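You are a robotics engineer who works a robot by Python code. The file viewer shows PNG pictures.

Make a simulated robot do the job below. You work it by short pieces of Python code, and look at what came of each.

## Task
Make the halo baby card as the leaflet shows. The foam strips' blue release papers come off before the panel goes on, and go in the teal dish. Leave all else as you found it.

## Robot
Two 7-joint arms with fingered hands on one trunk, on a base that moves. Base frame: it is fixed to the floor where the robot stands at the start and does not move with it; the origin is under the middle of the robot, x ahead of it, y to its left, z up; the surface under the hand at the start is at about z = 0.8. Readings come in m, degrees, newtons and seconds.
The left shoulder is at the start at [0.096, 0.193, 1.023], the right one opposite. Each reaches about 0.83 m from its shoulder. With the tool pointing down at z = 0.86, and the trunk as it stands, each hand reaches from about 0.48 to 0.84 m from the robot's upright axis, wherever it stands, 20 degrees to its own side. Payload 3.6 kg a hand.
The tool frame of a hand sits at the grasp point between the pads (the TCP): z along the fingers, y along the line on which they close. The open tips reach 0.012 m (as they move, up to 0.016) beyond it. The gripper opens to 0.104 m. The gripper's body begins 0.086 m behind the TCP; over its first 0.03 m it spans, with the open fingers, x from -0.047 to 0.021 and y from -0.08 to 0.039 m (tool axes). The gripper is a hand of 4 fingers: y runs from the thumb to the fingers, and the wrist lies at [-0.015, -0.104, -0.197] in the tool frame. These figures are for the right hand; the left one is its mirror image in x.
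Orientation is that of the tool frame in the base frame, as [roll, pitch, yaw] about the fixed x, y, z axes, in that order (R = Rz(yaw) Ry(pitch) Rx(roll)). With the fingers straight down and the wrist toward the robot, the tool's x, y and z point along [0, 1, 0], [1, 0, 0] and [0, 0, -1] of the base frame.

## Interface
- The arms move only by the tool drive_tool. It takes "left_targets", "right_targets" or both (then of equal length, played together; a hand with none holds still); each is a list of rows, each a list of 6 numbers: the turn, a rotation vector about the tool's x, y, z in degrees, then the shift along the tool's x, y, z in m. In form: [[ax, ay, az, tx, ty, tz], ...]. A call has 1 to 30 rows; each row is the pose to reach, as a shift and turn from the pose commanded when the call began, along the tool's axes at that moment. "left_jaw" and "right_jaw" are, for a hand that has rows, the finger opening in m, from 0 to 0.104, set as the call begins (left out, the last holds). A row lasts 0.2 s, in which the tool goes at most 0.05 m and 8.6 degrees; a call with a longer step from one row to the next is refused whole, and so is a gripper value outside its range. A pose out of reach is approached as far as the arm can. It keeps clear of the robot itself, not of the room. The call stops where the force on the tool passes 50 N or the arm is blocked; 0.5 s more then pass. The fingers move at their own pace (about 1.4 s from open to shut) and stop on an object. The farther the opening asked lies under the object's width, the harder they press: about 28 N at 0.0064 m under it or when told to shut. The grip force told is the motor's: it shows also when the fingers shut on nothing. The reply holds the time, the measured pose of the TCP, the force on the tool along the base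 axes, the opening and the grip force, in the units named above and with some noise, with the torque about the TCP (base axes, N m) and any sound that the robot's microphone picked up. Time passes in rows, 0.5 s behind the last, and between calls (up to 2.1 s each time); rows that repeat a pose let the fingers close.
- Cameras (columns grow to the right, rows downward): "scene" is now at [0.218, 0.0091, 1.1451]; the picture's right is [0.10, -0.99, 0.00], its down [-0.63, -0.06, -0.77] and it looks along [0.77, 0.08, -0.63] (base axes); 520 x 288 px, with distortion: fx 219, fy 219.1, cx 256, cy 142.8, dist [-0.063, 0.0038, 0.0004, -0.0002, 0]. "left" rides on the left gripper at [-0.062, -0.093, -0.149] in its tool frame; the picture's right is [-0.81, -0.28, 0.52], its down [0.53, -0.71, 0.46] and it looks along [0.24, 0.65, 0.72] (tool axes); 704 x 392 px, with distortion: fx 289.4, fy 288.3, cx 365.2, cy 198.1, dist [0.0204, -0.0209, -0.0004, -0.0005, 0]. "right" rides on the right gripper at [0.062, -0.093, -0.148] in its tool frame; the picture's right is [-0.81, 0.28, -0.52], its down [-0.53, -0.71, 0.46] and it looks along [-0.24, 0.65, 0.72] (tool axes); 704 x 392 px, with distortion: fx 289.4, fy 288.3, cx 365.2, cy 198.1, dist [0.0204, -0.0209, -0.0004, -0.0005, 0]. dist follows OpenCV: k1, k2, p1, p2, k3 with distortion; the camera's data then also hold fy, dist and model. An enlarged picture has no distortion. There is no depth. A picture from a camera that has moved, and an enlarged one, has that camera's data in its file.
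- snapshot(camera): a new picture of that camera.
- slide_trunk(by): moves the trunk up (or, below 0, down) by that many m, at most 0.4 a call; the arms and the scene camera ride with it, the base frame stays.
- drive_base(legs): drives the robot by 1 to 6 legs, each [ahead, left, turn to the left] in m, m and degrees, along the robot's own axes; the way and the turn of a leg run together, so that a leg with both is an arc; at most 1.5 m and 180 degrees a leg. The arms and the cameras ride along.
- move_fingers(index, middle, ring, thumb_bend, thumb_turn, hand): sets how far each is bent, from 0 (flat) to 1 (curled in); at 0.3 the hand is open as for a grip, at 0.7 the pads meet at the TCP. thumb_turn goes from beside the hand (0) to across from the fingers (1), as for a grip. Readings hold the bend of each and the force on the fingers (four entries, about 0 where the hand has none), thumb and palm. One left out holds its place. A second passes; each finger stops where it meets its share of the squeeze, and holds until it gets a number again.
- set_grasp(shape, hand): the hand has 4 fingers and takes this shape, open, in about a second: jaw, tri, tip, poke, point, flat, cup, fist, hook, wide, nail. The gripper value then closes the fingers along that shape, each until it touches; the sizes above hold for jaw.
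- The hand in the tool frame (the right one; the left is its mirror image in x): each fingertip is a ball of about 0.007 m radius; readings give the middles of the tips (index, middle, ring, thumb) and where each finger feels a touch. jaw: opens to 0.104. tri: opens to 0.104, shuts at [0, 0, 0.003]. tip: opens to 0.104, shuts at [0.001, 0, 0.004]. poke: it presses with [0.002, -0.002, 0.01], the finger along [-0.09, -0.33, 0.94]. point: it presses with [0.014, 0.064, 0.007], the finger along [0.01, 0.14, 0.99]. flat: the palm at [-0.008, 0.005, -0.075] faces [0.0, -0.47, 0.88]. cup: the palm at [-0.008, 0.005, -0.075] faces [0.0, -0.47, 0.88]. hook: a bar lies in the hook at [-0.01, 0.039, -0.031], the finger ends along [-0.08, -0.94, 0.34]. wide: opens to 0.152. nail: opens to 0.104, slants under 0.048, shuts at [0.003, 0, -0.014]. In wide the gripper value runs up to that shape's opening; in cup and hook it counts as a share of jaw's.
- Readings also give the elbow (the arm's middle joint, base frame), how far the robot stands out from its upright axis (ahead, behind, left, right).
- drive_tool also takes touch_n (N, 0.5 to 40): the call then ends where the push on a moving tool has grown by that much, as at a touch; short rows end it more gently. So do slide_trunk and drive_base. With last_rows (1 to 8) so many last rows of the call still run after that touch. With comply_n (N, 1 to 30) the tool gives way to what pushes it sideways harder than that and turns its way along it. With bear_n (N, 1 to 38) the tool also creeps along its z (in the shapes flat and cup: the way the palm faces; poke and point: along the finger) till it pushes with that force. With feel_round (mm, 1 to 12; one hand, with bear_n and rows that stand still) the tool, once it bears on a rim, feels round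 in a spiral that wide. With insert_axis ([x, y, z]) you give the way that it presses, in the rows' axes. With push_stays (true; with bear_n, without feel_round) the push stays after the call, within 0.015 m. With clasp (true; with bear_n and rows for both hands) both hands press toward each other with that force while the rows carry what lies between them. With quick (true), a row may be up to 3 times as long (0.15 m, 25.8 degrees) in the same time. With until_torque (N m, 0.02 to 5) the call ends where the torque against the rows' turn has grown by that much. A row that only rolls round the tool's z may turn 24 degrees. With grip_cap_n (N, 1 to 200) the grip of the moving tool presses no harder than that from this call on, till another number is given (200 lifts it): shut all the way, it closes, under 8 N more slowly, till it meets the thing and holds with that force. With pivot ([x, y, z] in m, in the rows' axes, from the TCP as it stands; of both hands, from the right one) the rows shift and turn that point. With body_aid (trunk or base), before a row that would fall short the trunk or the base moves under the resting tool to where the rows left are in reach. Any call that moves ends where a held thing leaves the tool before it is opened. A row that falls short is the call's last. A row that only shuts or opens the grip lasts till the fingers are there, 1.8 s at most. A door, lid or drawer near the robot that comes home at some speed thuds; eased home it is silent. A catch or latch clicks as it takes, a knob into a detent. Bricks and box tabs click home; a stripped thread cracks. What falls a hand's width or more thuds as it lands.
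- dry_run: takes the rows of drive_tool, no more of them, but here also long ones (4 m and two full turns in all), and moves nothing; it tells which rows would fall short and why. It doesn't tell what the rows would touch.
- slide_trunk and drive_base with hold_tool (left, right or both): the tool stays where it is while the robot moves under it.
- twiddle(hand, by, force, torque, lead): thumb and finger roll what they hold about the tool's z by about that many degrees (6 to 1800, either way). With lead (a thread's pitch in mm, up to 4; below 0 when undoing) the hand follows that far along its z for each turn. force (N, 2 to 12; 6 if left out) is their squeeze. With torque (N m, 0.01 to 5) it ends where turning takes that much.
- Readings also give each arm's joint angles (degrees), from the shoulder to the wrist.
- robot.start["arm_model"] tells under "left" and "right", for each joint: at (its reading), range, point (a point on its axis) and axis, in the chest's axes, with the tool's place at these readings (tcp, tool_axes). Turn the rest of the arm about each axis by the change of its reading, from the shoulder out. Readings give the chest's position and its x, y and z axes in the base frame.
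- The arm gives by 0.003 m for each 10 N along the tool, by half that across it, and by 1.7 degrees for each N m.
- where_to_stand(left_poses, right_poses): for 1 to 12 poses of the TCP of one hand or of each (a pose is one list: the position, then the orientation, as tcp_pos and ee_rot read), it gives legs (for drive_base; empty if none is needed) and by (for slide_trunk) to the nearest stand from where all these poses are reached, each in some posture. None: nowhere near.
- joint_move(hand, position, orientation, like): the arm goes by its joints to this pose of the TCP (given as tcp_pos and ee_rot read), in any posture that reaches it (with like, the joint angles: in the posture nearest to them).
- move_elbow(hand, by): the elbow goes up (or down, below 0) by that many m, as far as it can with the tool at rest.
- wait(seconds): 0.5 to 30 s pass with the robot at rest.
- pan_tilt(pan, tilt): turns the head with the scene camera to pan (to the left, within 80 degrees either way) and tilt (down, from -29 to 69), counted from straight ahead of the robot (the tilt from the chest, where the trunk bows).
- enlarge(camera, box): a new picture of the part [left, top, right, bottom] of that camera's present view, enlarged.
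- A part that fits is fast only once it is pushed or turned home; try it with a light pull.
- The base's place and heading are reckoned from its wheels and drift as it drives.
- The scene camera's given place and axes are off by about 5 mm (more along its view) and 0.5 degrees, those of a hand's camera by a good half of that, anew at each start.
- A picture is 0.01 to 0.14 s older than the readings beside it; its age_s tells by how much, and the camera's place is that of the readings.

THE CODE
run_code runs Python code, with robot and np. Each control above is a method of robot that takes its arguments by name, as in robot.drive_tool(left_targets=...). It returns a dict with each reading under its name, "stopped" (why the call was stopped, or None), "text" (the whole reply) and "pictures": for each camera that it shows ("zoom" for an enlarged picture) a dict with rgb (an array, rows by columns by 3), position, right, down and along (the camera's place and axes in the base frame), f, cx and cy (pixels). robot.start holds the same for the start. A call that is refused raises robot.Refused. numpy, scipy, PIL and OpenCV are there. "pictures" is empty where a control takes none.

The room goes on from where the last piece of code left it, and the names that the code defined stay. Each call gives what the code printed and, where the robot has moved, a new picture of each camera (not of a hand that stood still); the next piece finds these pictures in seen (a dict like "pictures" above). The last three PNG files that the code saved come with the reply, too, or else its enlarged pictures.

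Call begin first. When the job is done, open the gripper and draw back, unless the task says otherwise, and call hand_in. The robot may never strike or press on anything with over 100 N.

Request:
begin()

```text
The code runs in /workdir/runs/start0.
clock: 0.0
left_tcp_pos: [0.4752, 0.1721, 1.0077]
left_ee_rot: [-180.0, -0.2, 90.0]
left_force: [0.4, 0.8, 0.2]
left_torque: [-0.01, 0.02, -0.01]
left_grip_width: 0.1038
left_grip_force: 0.0
left_shape: jaw
left_bend: [0.3, 0.3, 0.3, 0.3, 0.97]
left_finger forces: [0.2, 0.0, 0.0, 0.0, 0.0, 0.1]
left_fingertips: [[-0.0058, 0.0578, 0.0024], [0.011, 0.0594, 0.0042], [0.0281, 0.0601, -0.0002], [0.0008, -0.0587, 0.0015]]
left_joint angles: [122.0, 47.4, -43.5, 125.0, 73.8, -115.2, 62.6]
left_elbow: [0.3247, 0.4106, 1.0247]
right_tcp_pos: [0.4135, -0.2522, 0.9929]
right_ee_rot: [-179.9, 0.0, 90.1]
right_force: [-0.3, -0.2, 0.0]
right_torque: [-0.01, -0.01, 0.03]
right_grip_width: 0.1035
right_grip_force: 0.0
right_shape: jaw
right_bend: [0.3, 0.3, 0.3, 0.3, 0.97]
right_finger forces: [0.0, 0.0, 0.0, 0.0, 0.1, 0.1]
right_fingertips: [[0.0057, 0.0584, 0.0029], [-0.0109, 0.0591, 0.0043], [-0.0282, 0.0589, 0.0004], [-0.0003, -0.0585, 0.0022]]
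right_joint angles: [51.8, 130.6, 7.5, 135.6, 106.6, -51.2, 50.5]
right_elbow: [0.0682, -0.4251, 1.2306]
trunk travel left (down, up): [-0.25, 0.286]
robot x, y, heading: [0.0011, -0.0015, -0.2]
stands out: [0.551, 0.292, 0.484, 0.505]
chest position: [0.0806, 0.0006, 1.0352]
chest axes: [[0.8012, 0.0, -0.5984], [0.0, 1.0, 0.0], [0.5984, 0.0, 0.8012]]
head pan, tilt: [5.9, 39.2]
at 0 s; pictures: scene, right, left
```

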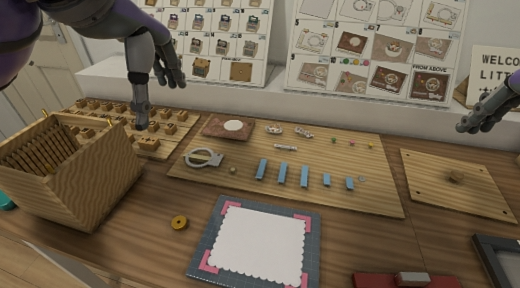

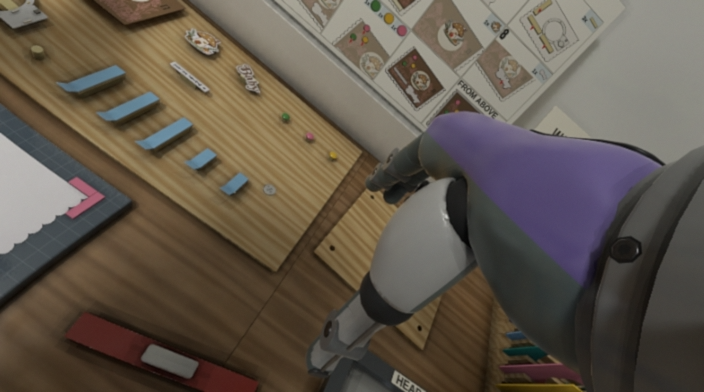

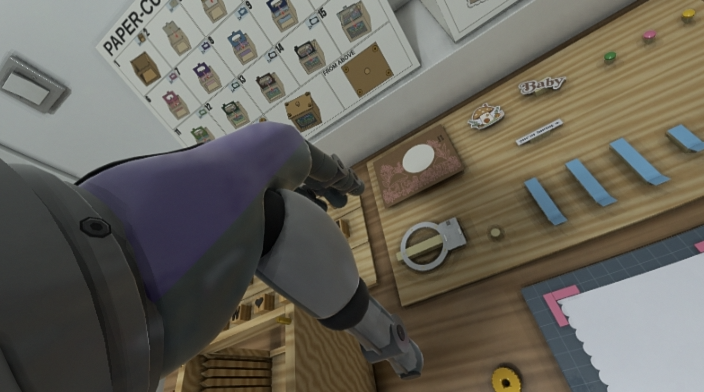

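```python
print(robot.start.keys())
print(robot.start['arm_model'])
r=robot.pan_tilt(pan=-15,tilt=10)
print(r['text'])
from PIL import Image
def save(p,name,scale=1):
    im=Image.fromarray(np.asarray(p['rgb']).astype('uint8'))
    if scale!=1: im=im.resize((int(im.width*scale),int(im.height*scale)),Image.LANCZOS)
    im.save(name)
print({k:(v if k!='rgb' else v.shape) for k,v in r['pictures']['scene'].items()})
```

```text
dict_keys(['stopped', 'text', 'clock', 'left_tcp_pos', 'left_ee_rot', 'left_force', 'left_torque', 'left_grip_width', 'left_grip_force', 'left_shape', 'left_bend', 'left_finger forces', 'left_fingertips', 'left_joint angles', 'left_elbow', 'right_tcp_pos', 'right_ee_rot', 'right_force', 'right_torque', 'right_grip_width', 'right_grip_force', 'right_shape', 'right_bend', 'right_finger forces', 'right_fingertips', 'right_joint angles', 'right_elbow', 'trunk travel left (down, up)', 'robot x, y, heading', 'stands out', 'chest position', 'chest axes', 'head pan, tilt', 'pictures', 'arm_model'])
{'left': {'at': [122.05, 47.39, -43.55, 124.95, 73.76, -115.17, 62.56], 'range': [[-66.0, 170.0], [-23.0, 147.0], [-147.0, 147.0], [2.0, 144.0], [-164.0, 164.0], [-115.0, 115.0], [-172.0, 172.0]], 'point': [[0.02, 0.1246, 0.0], [0.02, 0.1926, 0.0], [0.0737, 0.2615, 0.0336], [0.2004, 0.4086, 0.1378], [0.188, 0.3443, 0.2089], [0.1308, 0.1869, 0.3104], [0.1836, 0.1869, 0.2951]], 'axis': [[0.0, -1.0, 0.0], [-0.5306, 0.0, 0.8476], [-0.5739, -0.736, -0.3592], [0.8177, -0.4907, -0.301], [0.2917, 0.8039, -0.5183], [-0.2478, -0.4598, -0.8527], [-0.9602, -0.0005, 0.2793]], 'slides': [False, False, False, False, False, False, False], 'tcp': [0.3326, 0.172, 0.215], 'tool_axes': [[-0.0002, 1.0, 0.0012], [0.8009, -0.0005, 0.5988], [0.5988, 0.0011, -0.8009]]}, 'right': {'at': [51.79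, 130.58, 7.5, 135.58, 106.6, -51.21, 50.52], 'range': [[-66.0, 170.0], [-23.0, 147.0], [-147.0, 147.0], [2.0, 144.0], [-164.0, 164.0], [-115.0, 115.0], [-172.0, 172.0]], 'point': [[0.02, -0.1246, 0.0], [0.02, -0.1926, 0.0], [-0.0278, -0.2637, 0.0377], [-0.1239, -0.4271, 0.1501], [-0.055, -0.3854, 0.2035], [0.0899, -0.2675, 0.2624], [0.1427, -0.2675, 0.247]], 'axis': [[0.0, -1.0, 0.0], [-0.6186, 0.0, -0.7857], [-0.5111, -0.7595, 0.4024], [-0.6723, 0.645, 0.3632], [0.7398, 0.6019, 0.3007], [0.2158, -0.6356, 0.7413], [0.9602, 0.0001, -0.2794]], 'slides': [False, False, False, False, False, False, False], 'tcp': [0.2917, -0.2525, 0.1669], 'tool_axes': [[-0.0002, 1.0, -0.0003], [0.801, 0.0004, 0.5987], [0.5987, -0.0001, -0.801]]}}
clock: 1.3
left_tcp_pos: [0.4752, 0.1721, 1.0077]
left_ee_rot: [-180.0, -0.2, 90.0]
left_force: [-0.4, 0.7, -0.3]
left_torque: [-0.02, -0.02, 0.03]
left_grip_width: 0.1038
left_grip_force: 0.1
left_shape: jaw
left_bend: [0.3, 0.3, 0.3, 0.3, 0.97]
left_finger forces: [0.0, 0.1, 0.1, 0.0, 0.0, 0.1]
left_fingertips: [[-0.0058, 0.0578, 0.0024], [0.011, 0.0594, 0.0042], [0.0281, 0.0601, -0.0002], [0.0008, -0.0587, 0.0015]]
left_joint angles: [122.0, 47.4, -43.5, 124.9, 73.8, -115.2, 62.6]
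left_elbow: [0.3247, 0.4106, 1.0247]
right_tcp_pos: [0.4135, -0.2522, 0.9929]
right_ee_rot: [-179.9, 0.0, 90.1]
right_force: [-0.5, -0.2, -1.1]
right_torque: [0.0, 0.0, 0.03]
right_grip_width: 0.1035
right_grip_force: 0.1
right_shape: jaw
right_bend: [0.3, 0.3, 0.3, 0.3, 0.97]
right_finger forces: [0.0, 0.0, 0.0, 0.0, 0.1, 0.1]
right_fingertips: [[0.0057, 0.0584, 0.0029], [-0.0109, 0.0591, 0.0043], [-0.0282, 0.0589, 0.0004], [-0.0003, -0.0585, 0.0022]]
right_joint angles: [51.8, 130.6, 7.5, 135.6, 106.6, -51.2, 50.5]
right_elbow: [0.0682, -0.4251, 1.2306]
trunk travel left (down, up): [-0.25, 0.286]
robot x, y, heading: [0.0011, -0.0015, -0.2]
stands out: [0.551, 0.292, 0.484, 0.505]
chest position: [0.0806, 0.0006, 1.0352]
chest axes: [[0.8012, 0.0, -0.5984], [0.0, 1.0, 0.0], [0.5984, 0.0, 0.8012]]
head pan, tilt: [-14.9, 9.9]
Traceback (most recent call last):
  File "code1", line 10, in <module>
    print({k:(v if k!='rgb' else v.shape) for k,v in r['pictures']['scene'].items()})
                                                     ~~~~~~~~~~~~~^^^^^^^^^
KeyError: 'scene'
at 1 s; pictures: scene
```

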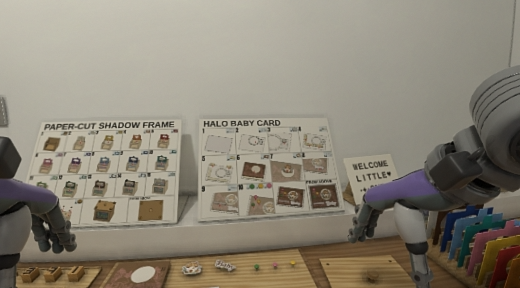

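```python
r=robot.enlarge(camera='scene',box=[190,110,350,225])
p=r['pictures']['zoom'];print({k:(v if k!='rgb' else v.shape) for k,v in p.items()})
save(p,'a0.png')
r=robot.enlarge(camera='scene',box=[195,122,275,185]);save(r['pictures']['zoom'],'a1.png')
r=robot.enlarge(camera='scene',box=[262,122,342,185]);save(r['pictures']['zoom'],'a2.png')
```

```text
{'position': array([ 0.2234, -0.0248,  1.1934]), 'right': array([-0.2575, -0.9663,  0.    ]), 'down': array([-0.1666,  0.0444, -0.985 ]), 'along': array([ 0.9518, -0.2537, -0.1724]), 'f': 540.4, 'cx': 224.0, 'cy': 81.8, 'age_s': 0.049, 'rgb': (289, 520, 3)}
at 1 s; pictures: a0.png, a1.png, a2.png
```

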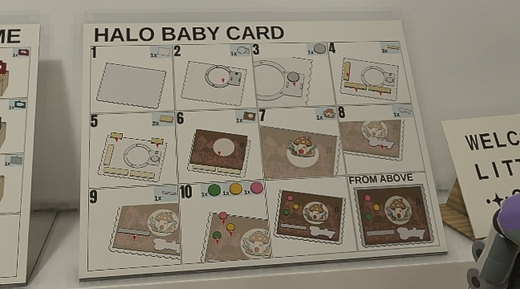

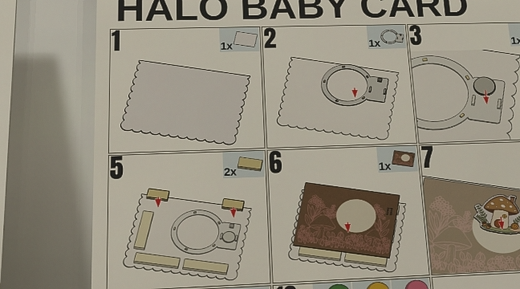

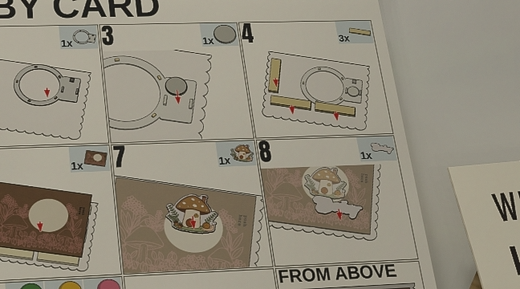

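```python
def zoom(cam,box):
    return robot.enlarge(camera=cam,box=[float(b) for b in box])['pictures']['zoom']
def montage(ims,cols,name,scale=1):
    ims=[Image.fromarray(np.asarray(i['rgb'] if isinstance(i,dict) else i).astype('uint8')) for i in ims]
    w=max(i.width for i in ims);h=max(i.height for i in ims)
    rows=(len(ims)+cols-1)//cols
    M=Image.new('RGB',(w*cols,h*rows))
    for k,i in enumerate(ims): M.paste(i,((k%cols)*w,(k//cols)*h))
    if scale!=1: M=M.resize((int(M.width*scale),int(M.height*scale)),Image.LANCZOS)
    M.save(name)
ims=[]
for y in (122,150,180):
    for x in (194,268):
        ims.append(zoom('scene',[x,y,x+76,y+42]))
print([i['f'] for i in ims])
montage(ims[:2],2,'a0.png',1.5);montage(ims[2:4],2,'a1.png',1.5);montage(ims[4:],2,'a2.png',1.5)
```

```text
[1491.8, 1478.9, 1486.3, 1475.3, 1470.5, 1457.6]
at 1 s; pictures: a0.png, a1.png, a2.png
```

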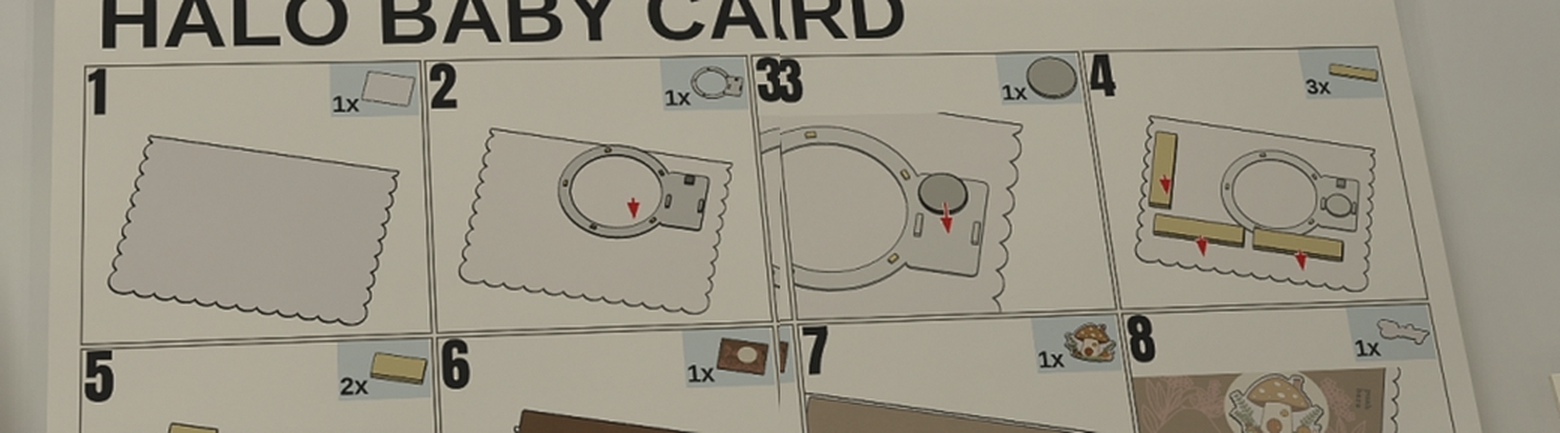

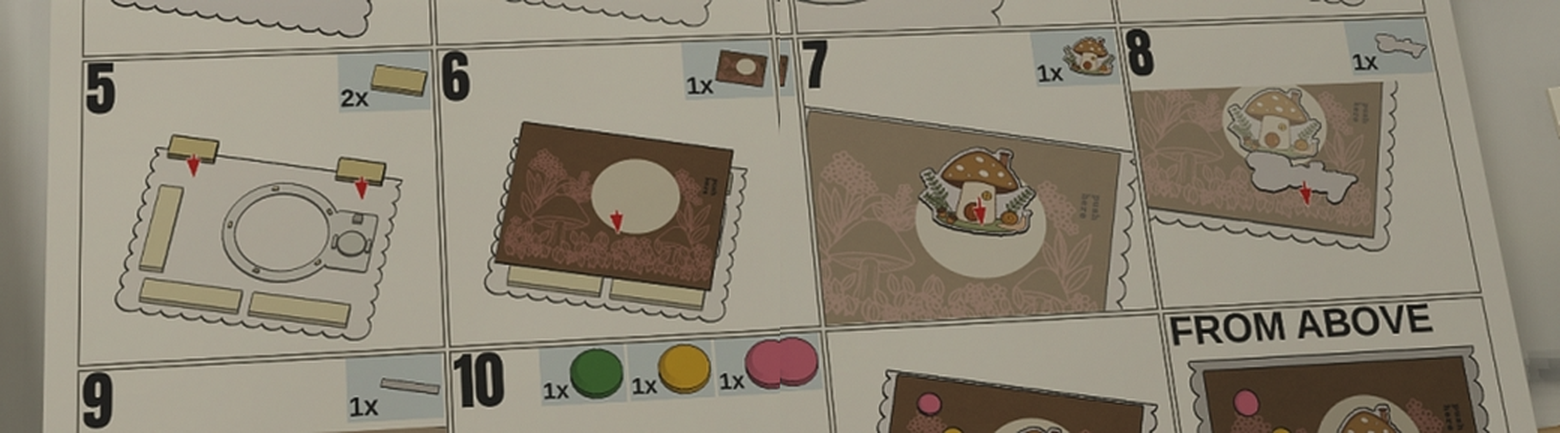

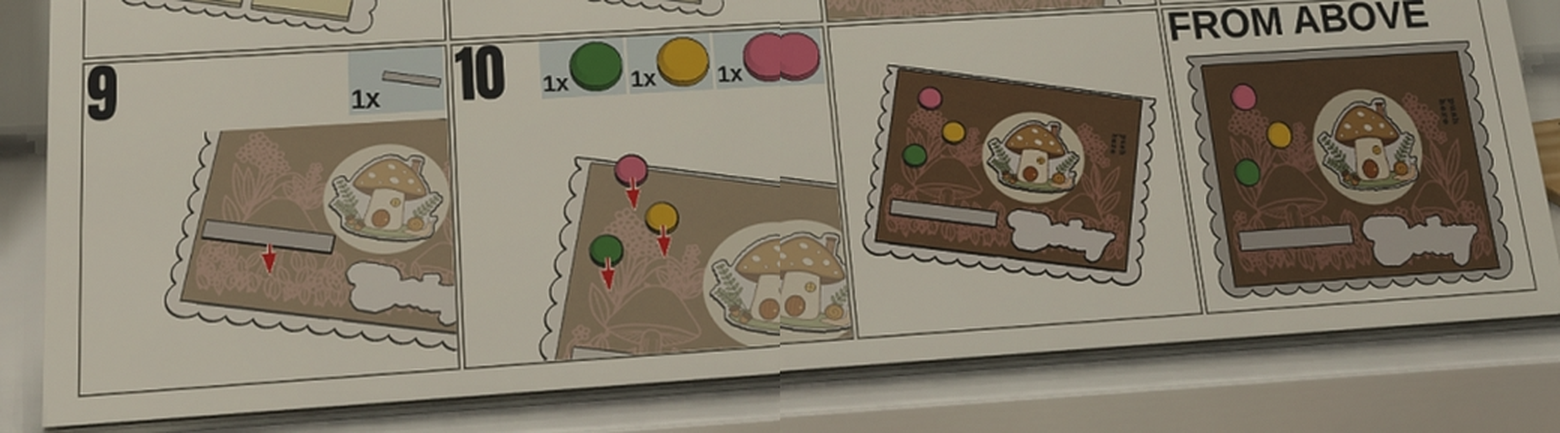

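```python
def snap(cam):
    r=robot.snapshot(camera=cam)
    return r['pictures'][cam]
S={}
for k,(pan,tilt) in enumerate([(40,50),(0,50),(-40,50)]):
    robot.pan_tilt(pan=pan,tilt=tilt)
    S[k]=snap('scene')
    save(S[k],f'a{k}.png',2)
print({k:(v if k!='rgb' else v.shape) for k,v in S[0].items()})
```

```text
{'position': array([0.1909, 0.0508, 1.1292]), 'right': array([ 0.6416, -0.7671,  0.    ]), 'down': array([-0.5883, -0.4921, -0.6416]), 'along': array([ 0.4922,  0.4117, -0.767 ]), 'f': 219.0, 'cx': 256.0, 'cy': 142.8, 'fy': 219.1, 'dist': array([-0.063 ,  0.0038,  0.0004, -0.0002,  0.    ]), 'model': 'radial', 'age_s': 0.05, 'rgb': (288, 520, 3)}
at 6 s; pictures: scene, a0.png, a1.png, a2.png
```

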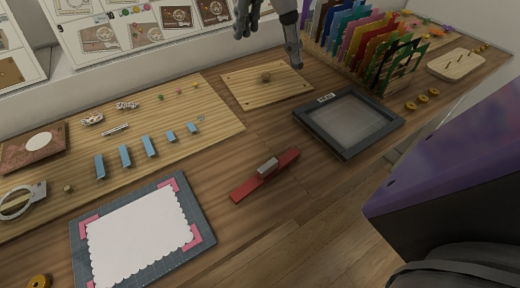

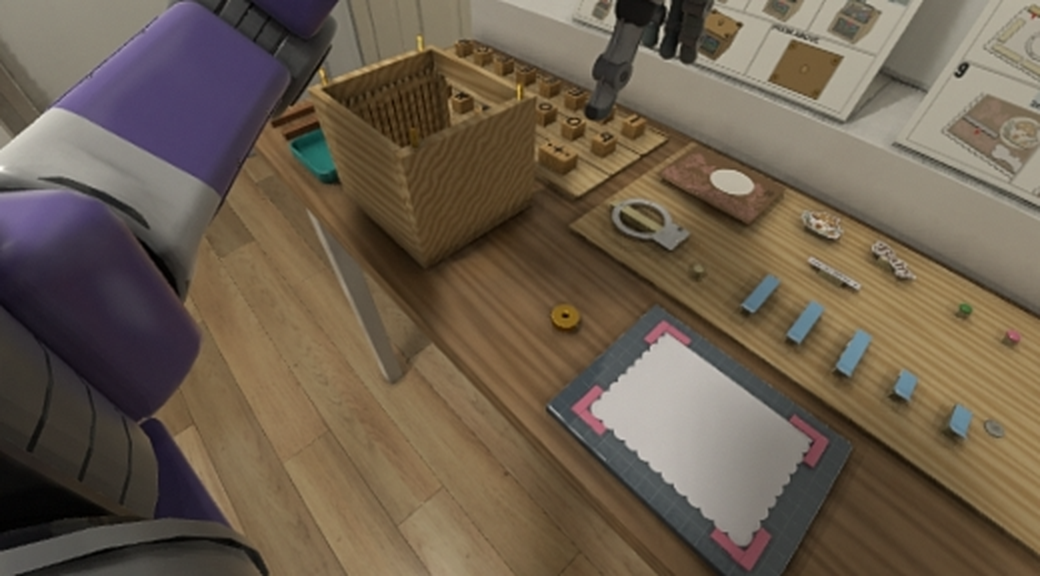

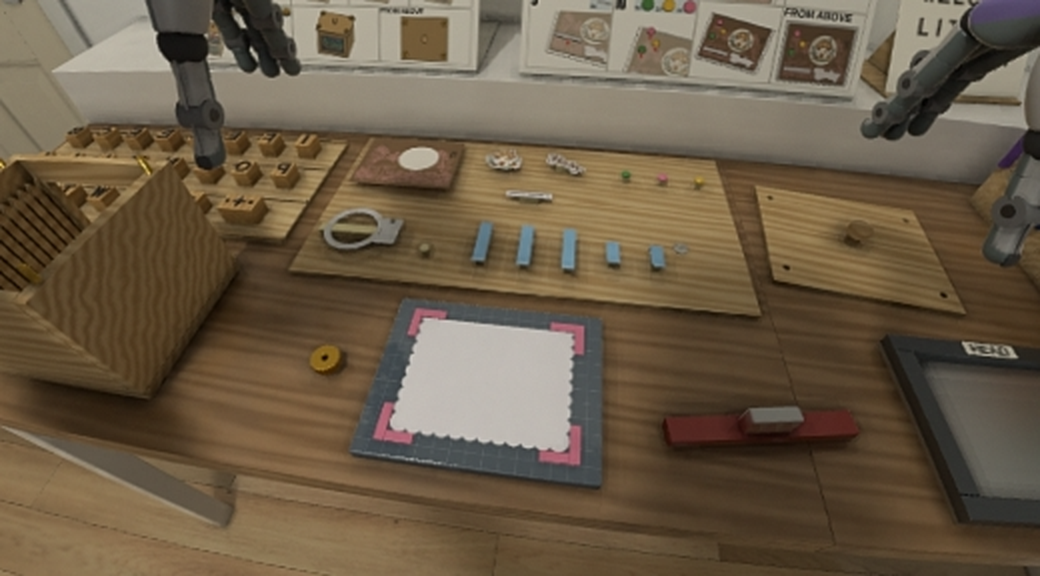

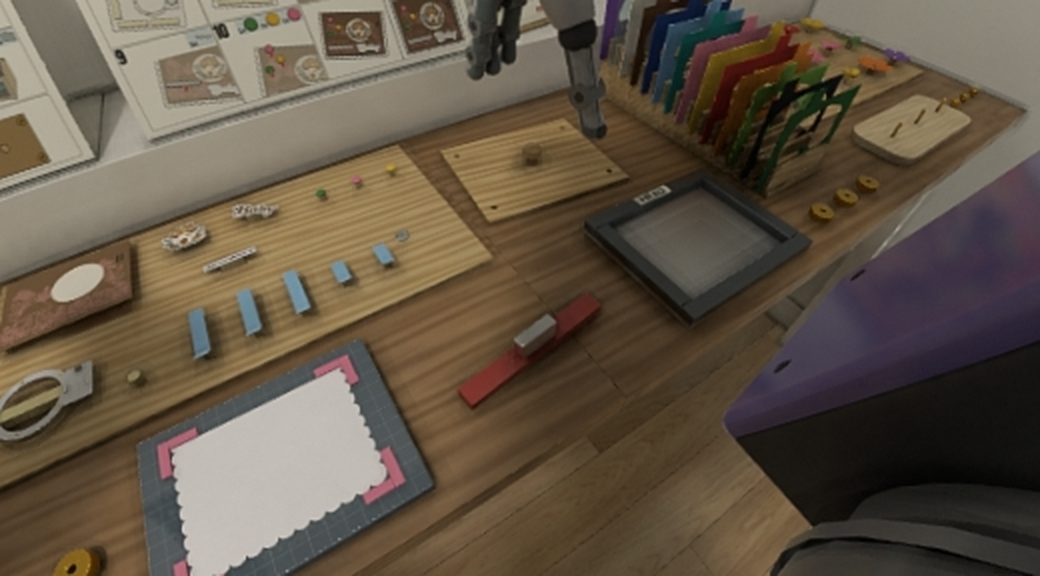

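```python
robot.pan_tilt(pan=0,tilt=40)
s=snap('scene');S['front']=s
save(s,'a0.png',2)
print({k:(v if k!='rgb' else v.shape) for k,v in s.items()})
```

```text
{'position': array([2.1790e-01, 1.0000e-04, 1.1438e+00]), 'right': array([ 0.0014, -1.    ,  0.    ]), 'down': array([-0.6435, -0.0009, -0.7654]), 'along': array([ 0.7654,  0.0011, -0.6435]), 'f': 219.0, 'cx': 256.0, 'cy': 142.8, 'fy': 219.1, 'dist': array([-0.063 ,  0.0038,  0.0004, -0.0002,  0.    ]), 'model': 'radial', 'age_s': 0.043, 'rgb': (288, 520, 3)}
at 7 s; pictures: scene, a0.png
```

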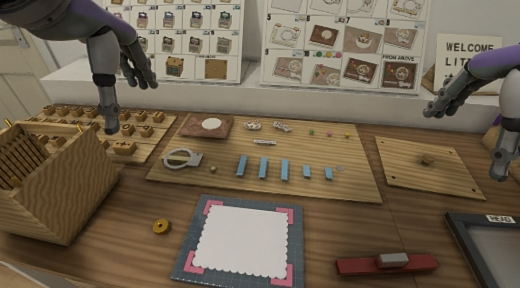

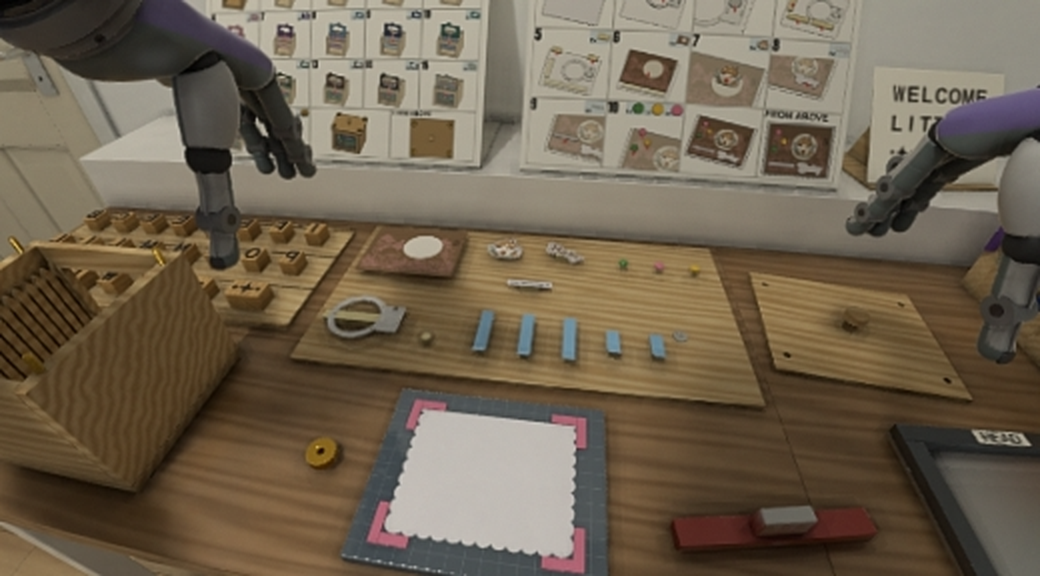

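```python
boxes=[[155,138,225,177],[228,148,298,187],[290,148,360,187],[172,108,242,147],[235,112,305,151],[295,112,365,151]]
Z=[zoom('scene',b) for b in boxes]
montage(Z[:2],2,'a0.png',1.5);montage(Z[2:4],2,'a1.png',1.5);montage(Z[4:],2,'a2.png',1.5)
```

```text
at 7 s; pictures: a0.png, a1.png, a2.png
```

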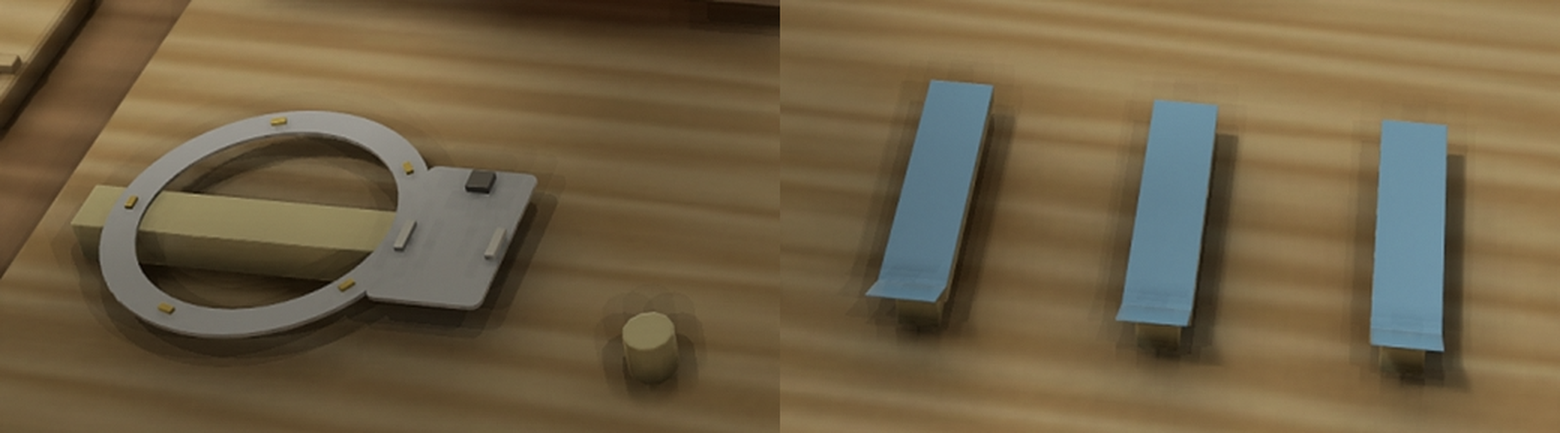

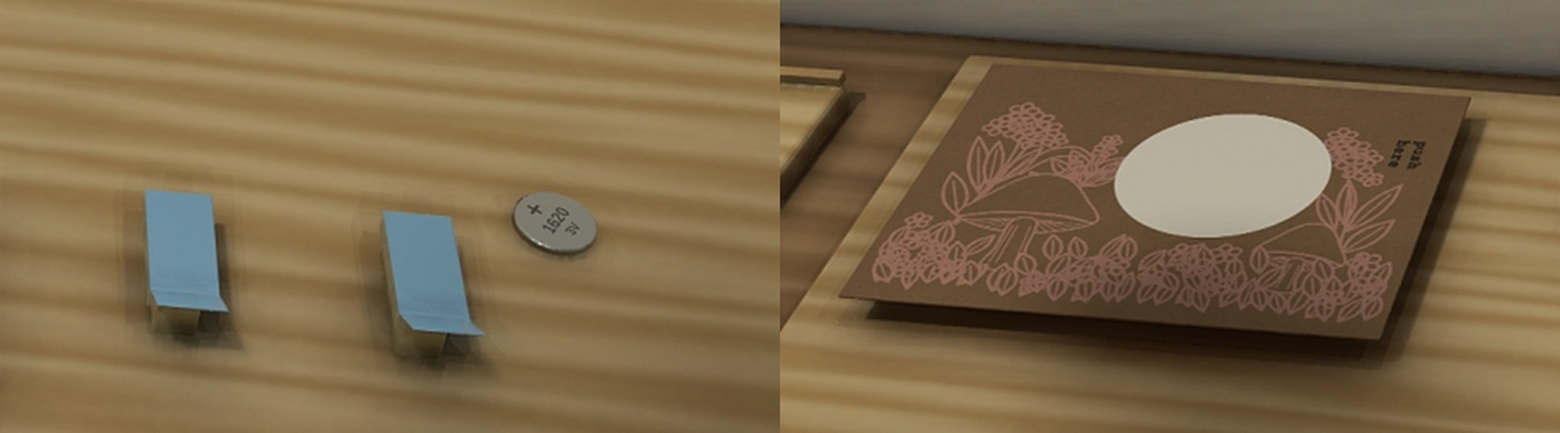

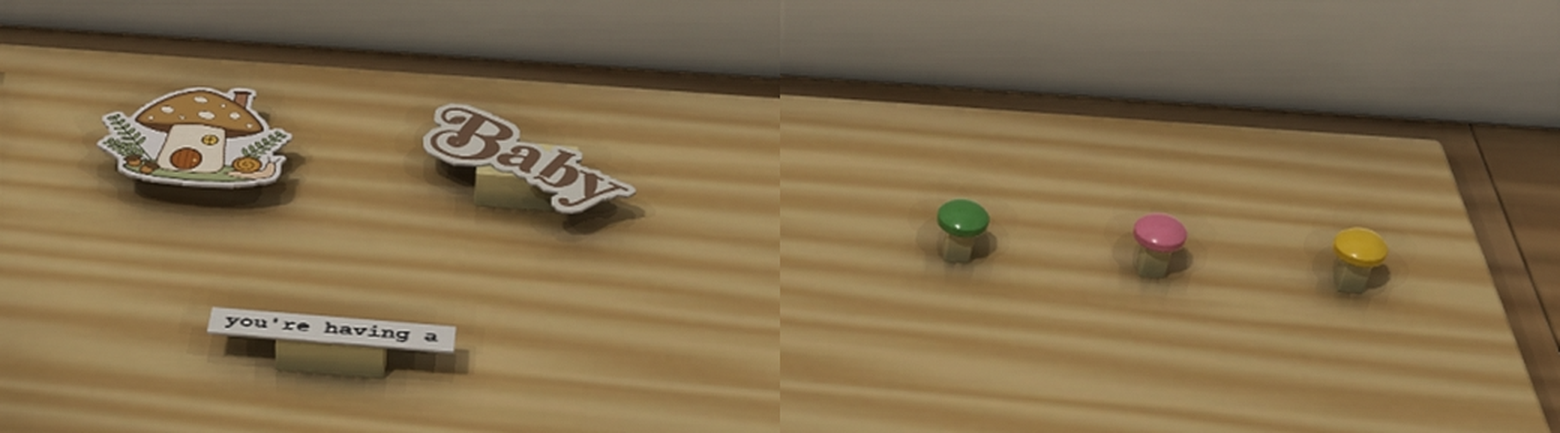

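```python
import cv2, time
from scipy.spatial.transform import Rotation as Rot, Slerp
np.set_printoptions(precision=4,suppress=True,linewidth=160)
def camK(p):
    K=np.array([[p['f'],0,p['cx']],[0,p.get('fy',p['f']),p['cy']],[0,0,1.]])
    d=np.array(p['dist'],float) if 'dist' in p else np.zeros(5)
    return K,d
def camR(p):
    M=np.array([p['right'],p['down'],p['along']],float)
    u,_,vt=np.linalg.svd(M);return u@vt
def ray(p,uv):
    K,d=camK(p)
    uv=np.array(uv,float).reshape(-1,1,2)
    n=cv2.undistortPoints(uv,K,d).reshape(-1,2)
    v=np.c_[n,np.ones(len(n))]@camR(p)
    return v/np.linalg.norm(v,axis=1,keepdims=True)
def onplane(p,uv,z):
    v=ray(p,uv);o=np.array(p['position'])
    P=o+v*((z-o[2])/v[:,2])[:,None]
    return P[0] if np.ndim(uv)==1 else P
def proj(p,P):
    K,d=camK(p)
    Q=(np.array(P,float).reshape(-1,3)-p['position'])@camR(p).T
    x=Q[:,0]/Q[:,2];y=Q[:,1]/Q[:,2];r2=x*x+y*y
    k=1+d[0]*r2+d[1]*r2**2+d[4]*r2**3
    xd=x*k+2*d[2]*x*y+d[3]*(r2+2*x*x);yd=y*k+d[2]*(r2+2*y*y)+2*d[3]*x*y
    uv=np.c_[K[0,0]*xd+K[0,2],K[1,1]*yd+K[1,2]]
    uv[Q[:,2]<=0]=-1e4
    return uv[0] if np.ndim(P)==1 else uv
def topview(p,c,z,half=(0.1,0.1),res=0.0003,yaw=0,grid=0.01):
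    # picture up = +x (turned by yaw), picture right = -y
    W=int(round(2*half[1]/res));H=int(round(2*half[0]/res))
    u,v=np.meshgrid(np.arange(W),np.arange(H))
    a=(H/2-v)*res;b=(W/2-u)*res
    cs,sn=np.cos(np.radians(yaw)),np.sin(np.radians(yaw))
    P=np.c_[(c[0]+cs*a-sn*b).ravel(),(c[1]+sn*a+cs*b).ravel(),np.full(W*H,z)]
    uv=proj(p,P).astype('float32')
    im=cv2.remap(np.ascontiguousarray(p['rgb']).astype('uint8'),uv[:,0].reshape(H,W),uv[:,1].reshape(H,W),cv2.INTER_CUBIC)
    if grid:
        for k in range(-100,101):
            uu=int(round(W/2-k*grid/res));vv=int(round(H/2-k*grid/res))
            if 0<=uu<W: cv2.line(im,(uu,0),(uu,12 if k%5==0 else 6),(255,0,0),1)
            if 0<=vv<H: cv2.line(im,(0,vv),(12 if k%5==0 else 6,vv),(255,0,0),1)
    return im
def triang(obs):
    A=np.zeros((3,3));b=np.zeros(3)
    for p,uv in obs:
        v=ray(p,uv)[0];M=np.eye(3)-np.outer(v,v);A+=M;b+=M@np.array(p['position'])
    X=np.linalg.solve(A,b)
    return X,[float(np.linalg.norm(np.cross(X-p['position'],ray(p,uv)[0]))) for p,uv in obs]
Image.fromarray(topview(S['front'],(0.55,0.05),0.8,(0.3,0.5),0.0008,grid=0.02)).save('a0.png')
st=robot.start['pictures']
print(triang([(st['left'],(688,15)),(st['right'],(333,156)),(S['front'],(347.5,135))]))
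print(triang([(st['left'],(495,232)),(st['right'],(37,51)),(S['front'],(213,168.5))]))
print(onplane(S[0],(312/2,155/2),0.81))
print(onplane(S['front'],[(211/1,205),(288,212),(287,278),(193,266)],0.805))
```

```text
(array([ 0.6389, -0.2254,  0.8219]), [0.002815601569453834, 0.003768450214519016, 0.00565761545095493])
(array([0.5247, 0.09  , 0.8228]), [0.0011764990941388821, 0.0034898497499555353, 0.004528250099098822])
[0.3987 0.5633 0.81  ]
[[ 0.4462  0.0817  0.805 ]
 [ 0.4321 -0.0558  0.805 ]
 [ 0.3255 -0.0434  0.805 ]
 [ 0.3409  0.0924  0.805 ]]
at 7 s; pictures: a0.png
```

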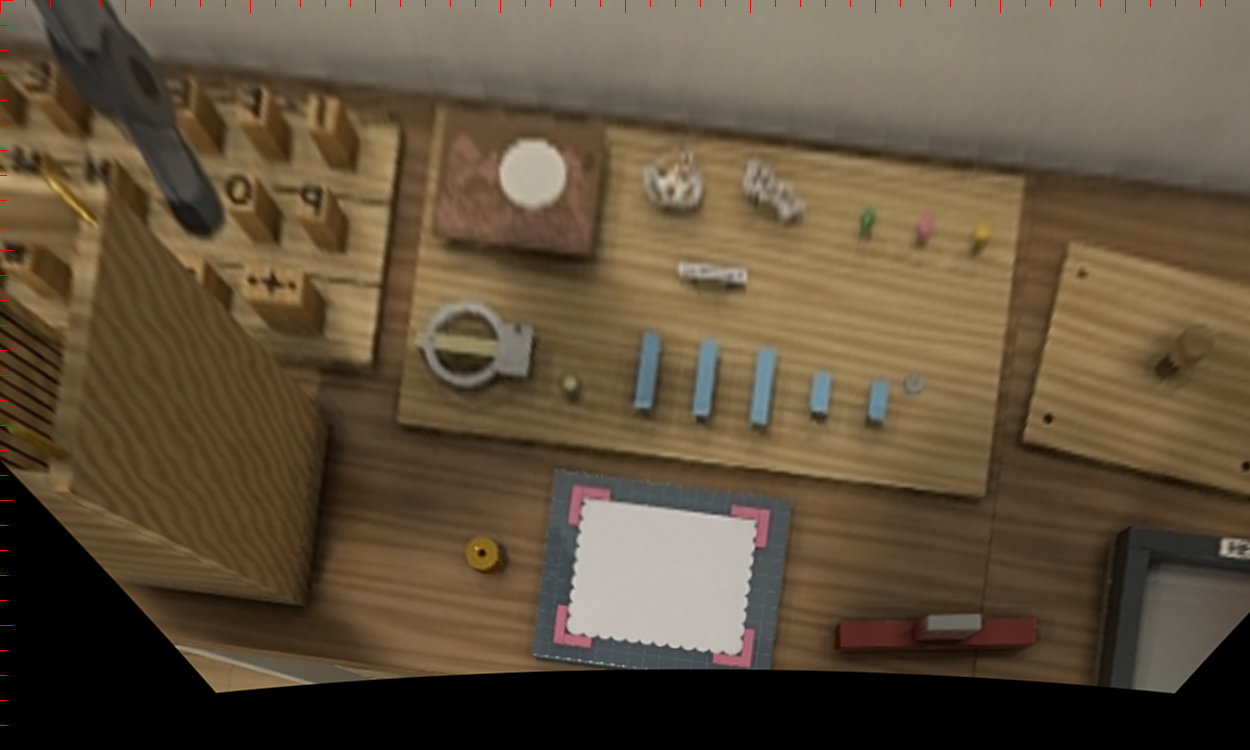

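```python
LAST={}
def upd(r):
    LAST.clear();LAST.update(r);return r
def rd(): return upd(robot.wait(seconds=0.5))
def jaw(hand,w,n=1,**kw):
    return upd(robot.drive_tool(**{hand+'_targets':[[0]*6]*n,hand+'_jaw':float(w)},**kw))
TIP={}
for shape in ['tip','nail']:
    r=robot.set_grasp(shape=shape,hand='right')
    for w in [0.104,0.09,0.07,0.06,0.05,0.045,0.04,0.03,0.02,0.015,0.01,0.005,0.0]:
        r=jaw('right',w,3)
        TIP[shape,w]=np.array(r['right_fingertips'])
        print(shape,w,r['right_grip_width'],r['right_grip_force'],r['right_fingertips'],r['right_bend'])
        if w in (0.02,): save(r['pictures']['right'],f'a_{shape}.png',1.5)
print(r['text'])
```

```text
tip 0.104 0.104 0.1 [[0.0005, 0.0574, 0.002], [-0.0086, -0.0028, -0.0467], [-0.0252, -0.0069, -0.0556], [-0.0007, -0.0605, 0.0024]] [0.3, 0.93, 0.95, 0.3, 0.97]
tip 0.09 0.0904 0.1 [[0.0011, 0.0513, 0.0035], [-0.0086, -0.0028, -0.0467], [-0.0252, -0.0069, -0.0556], [-0.0002, -0.0536, 0.0031]] [0.35, 0.93, 0.95, 0.36, 0.98]
tip 0.07 0.0673 0.1 [[-0.0001, 0.0425, 0.0043], [-0.0093, -0.0032, -0.0475], [-0.0255, -0.0069, -0.0558], [-0.0002, -0.0432, 0.0033]] [0.43, 0.93, 0.95, 0.44, 1.0]
tip 0.06 0.0589 0.0 [[0.0002, 0.0369, 0.0033], [-0.0091, -0.0028, -0.047], [-0.0248, -0.0073, -0.0543], [0.0, -0.0378, 0.0031]] [0.47, 0.93, 0.95, 0.47, 1.0]
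tip 0.05 0.0495 0.1 [[-0.0001, 0.0316, 0.0041], [-0.0091, -0.0028, -0.047], [-0.0248, -0.0073, -0.0543], [0.0007, -0.0332, 0.0028]] [0.5, 0.93, 0.95, 0.51, 1.0]
tip 0.045 0.0448 0.0 [[-0.0002, 0.0299, 0.0039], [-0.0091, -0.0044, -0.0476], [-0.0248, -0.0073, -0.0543], [0.0001, -0.0302, 0.0033]] [0.52, 0.93, 0.95, 0.54, 1.0]
tip 0.04 0.0402 0.1 [[0.0006, 0.027, 0.0037], [-0.0091, -0.0044, -0.0476], [-0.0248, -0.0073, -0.0543], [0.0007, -0.0269, 0.0028]] [0.54, 0.93, 0.95, 0.54, 1.0]
tip 0.03 0.029 0.0 [[0.0003, 0.0218, 0.0039], [-0.0091, -0.0044, -0.0476], [-0.0249, -0.0075, -0.0556], [-0.0006, -0.0232, 0.0032]] [0.58, 0.93, 0.95, 0.59, 1.0]
tip 0.02 0.0201 0.0 [[-0.0003, 0.0166, 0.0037], [-0.0091, -0.0044, -0.0476], [-0.0253, -0.0069, -0.0548], [0.0001, -0.0171, 0.0031]] [0.62, 0.93, 0.95, 0.63, 1.0]
Traceback (most recent call last):
  File "code8", line 14, in <module>
    if w in (0.02,): save(r['pictures']['right'],f'a_{shape}.png',1.5)
                          ~~~~~~~~~~~~~^^^^^^^^^
KeyError: 'right'
at 19 s; pictures: scene, right
```

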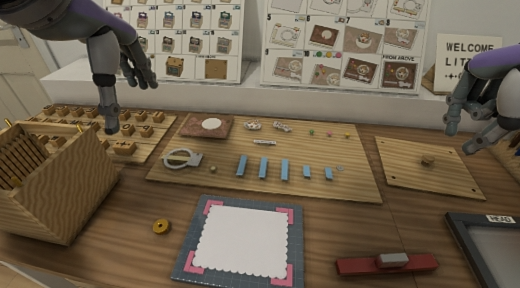

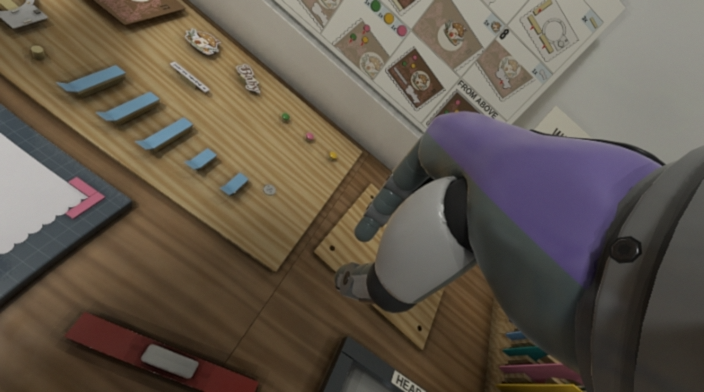

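```python
robot.pan_tilt(pan=-50,tilt=25)
def zat(cam,P,half,p=None):
    p=p or snap(cam)
    u,v=proj(p,P);H,W=p['rgb'].shape[:2]
    hw=half;hh=half*H/W
    u=min(max(u,hw),W-hw);v=min(max(v,hh),H-hh)
    return zoom(cam,[u-hw,v-hh,u+hw,v+hh])
ims=[];ims2=[]
for shape,ws in [('tip',[0.02,0.015,0.01,0.005,0.0]),('nail',[0.104,0.09,0.07,0.06,0.05,0.045,0.04,0.03,0.02,0.015,0.01,0.005,0.0])]:
    if shape=='nail': r=robot.set_grasp(shape=shape,hand='right')
    for w in ws:
        r=jaw('right',w,3)
        TIP[shape,w]=np.array(r['right_fingertips'])
        print(shape,w,r['right_grip_width'],r['right_grip_force'],r['right_fingertips'][0],r['right_fingertips'][3],r['right_bend'])
        if w in (0.02,0.0) or (shape=='nail' and w in (0.04,0.06)):
            ims.append(zat('scene',np.array(r['right_tcp_pos'])+[0,0,0.015],50))
            ims2.append(zat('right',np.array(r['right_tcp_pos']),80))
montage(ims,3,'a0.png');montage(ims2,3,'a1.png',0.75)
print(r['text'])
```

```text
tip 0.02 0.0212 0.0 [-0.0003, 0.0166, 0.0037] [0.0001, -0.0178, 0.0027] [0.62, 0.93, 0.95, 0.62, 1.0]
tip 0.015 0.0139 0.0 [0.0007, 0.014, 0.0039] [-0.0003, -0.0151, 0.0035] [0.64, 0.93, 0.95, 0.65, 1.0]
tip 0.01 0.0099 0.1 [0.0013, 0.0108, 0.0043] [-0.0005, -0.0098, 0.002] [0.67, 0.93, 0.95, 0.67, 1.0]
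tip 0.005 0.007 0.1 [0.0015, 0.0038, 0.002] [-0.0007, -0.0058, 0.0005] [0.71, 0.97, 0.98, 0.68, 1.0]
tip 0.0 0.0001 28.2 [0.0021, 0.0016, 0.0043] [-0.005, -0.0039, 0.001] [0.71, 0.97, 1.0, 0.72, 1.0]
nail 0.104 0.092 0.0 [0.0002, 0.0579, 0.0013] [-0.0002, -0.0584, 0.0011] [0.31, 0.93, 0.95, 0.34, 0.97]
nail 0.09 0.0867 0.0 [-0.0006, 0.0516, 0.0039] [-0.0004, -0.052, 0.0028] [0.35, 0.93, 0.95, 0.37, 0.98]
nail 0.07 0.0705 0.1 [0.0001, 0.0422, 0.003] [-0.0002, -0.043, 0.0022] [0.43, 0.93, 0.95, 0.43, 1.0]
nail 0.06 0.0599 0.1 [0.0004, 0.0379, -0.0049] [-0.0011, -0.0388, -0.0057] [0.51, 0.93, 0.95, 0.38, 1.0]
nail 0.05 0.0503 0.0 [0.0016, 0.0321, -0.012] [0.001, -0.0328, -0.0133] [0.58, 0.93, 0.95, 0.38, 1.0]
nail 0.045 0.044 0.0 [0.0003, 0.0286, -0.0136] [0.001, -0.0297, -0.0149] [0.62, 0.93, 0.95, 0.4, 1.0]
nail 0.04 0.0401 0.1 [0.0008, 0.0268, -0.0133] [0.0013, -0.0274, -0.0154] [0.64, 0.93, 0.95, 0.43, 1.0]
nail 0.03 0.0299 0.0 [0.0016, 0.0218, -0.0119] [0.0018, -0.0225, -0.0157] [0.7, 0.93, 0.95, 0.5, 1.0]
nail 0.02 0.0198 0.1 [0.0026, 0.0165, -0.0137] [0.0032, -0.0181, -0.015] [0.72, 0.93, 0.95, 0.5, 1.0]
nail 0.015 0.0145 0.0 [0.0029, 0.0148, -0.0137] [0.0029, -0.0155, -0.0151] [0.73, 0.93, 0.95, 0.5, 1.0]
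nail 0.01 0.01 0.0 [0.0032, 0.0122, -0.0129] [0.0031, -0.0132, -0.0146] [0.74, 0.93, 0.95, 0.5, 1.0]
nail 0.005 0.0051 0.0 [0.0037, 0.0094, -0.0127] [0.0022, -0.01, -0.0147] [0.74, 0.93, 0.95, 0.5, 1.0]
nail 0.0 0.0 28.3 [0.0036, 0.0042, -0.0143] [0.0021, -0.0052, -0.0161] [0.77, 0.97, 0.99, 0.52, 1.0]
clock: 42.1
left_tcp_pos: [0.4752, 0.1721, 1.0077]
left_ee_rot: [-180.0, -0.2, 90.0]
left_force: [0.0, 0.4, 0.4]
left_mean force: [-0.02, -0.02, -0.02]
left_torque: [-0.04, -0.02, 0.05]
left_grip_width: 0.1038
left_grip_force: 0.0
left_shape: jaw
left_bend: [0.3, 0.3, 0.3, 0.3, 0.97]
left_finger forces: [0.1, 0.1, 0.0, 0.0, 0.0, 0.0]
left_fingertips: [[-0.0058, 0.0578, 0.0024], [0.011, 0.0594, 0.0042], [0.0281, 0.0601, -0.0002], [0.0008, -0.0587, 0.0015]]
left_joint angles: [122.0, 47.4, -43.5, 125.0, 73.8, -115.2, 62.6]
left_elbow: [0.3247, 0.4106, 1.0247]
right_tcp_pos: [0.4135, -0.2522, 0.9929]
right_ee_rot: [-179.9, 0.0, 90.1]
right_force: [-0.5, 0.7, 0.2]
right_mean force: [0.01, -0.16, 0.1]
right_torque: [0.02, 0.01, -0.01]
right_grip_width: 0.0
right_grip_force: 28.3
right_shape: nail
right_bend: [0.77, 0.97, 0.99, 0.52, 1.0]
right_finger forces: [0.0, 0.0, 0.1, 0.0, 0.0, 0.1]
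right_fingertips: [[0.0036, 0.0042, -0.0143], [-0.0082, -0.0039, -0.0528], [-0.0248, -0.0074, -0.0613], [0.0021, -0.0052, -0.0161]]
right_joint angles: [51.8, 130.6, 7.5, 135.6, 106.6, -51.2, 50.5]
right_elbow: [0.0682, -0.4251, 1.2306]
right joints allow a turn about the tool's z of: [120.0, -210.0]
trunk travel left (down, up): [-0.25, 0.286]
robot x, y, heading: [0.0011, -0.0015, -0.2]
stands out: [0.551, 0.292, 0.484, 0.505]
chest position: [0.0806, 0.0006, 1.0352]
chest axes: [[0.8012, 0.0, -0.5984], [0.0, 1.0, 0.0], [0.5984, 0.0, 0.8012]]
head pan, tilt: [-50.0, 25.0]
at 42 s; pictures: scene, right, a0.png, a1.png
```

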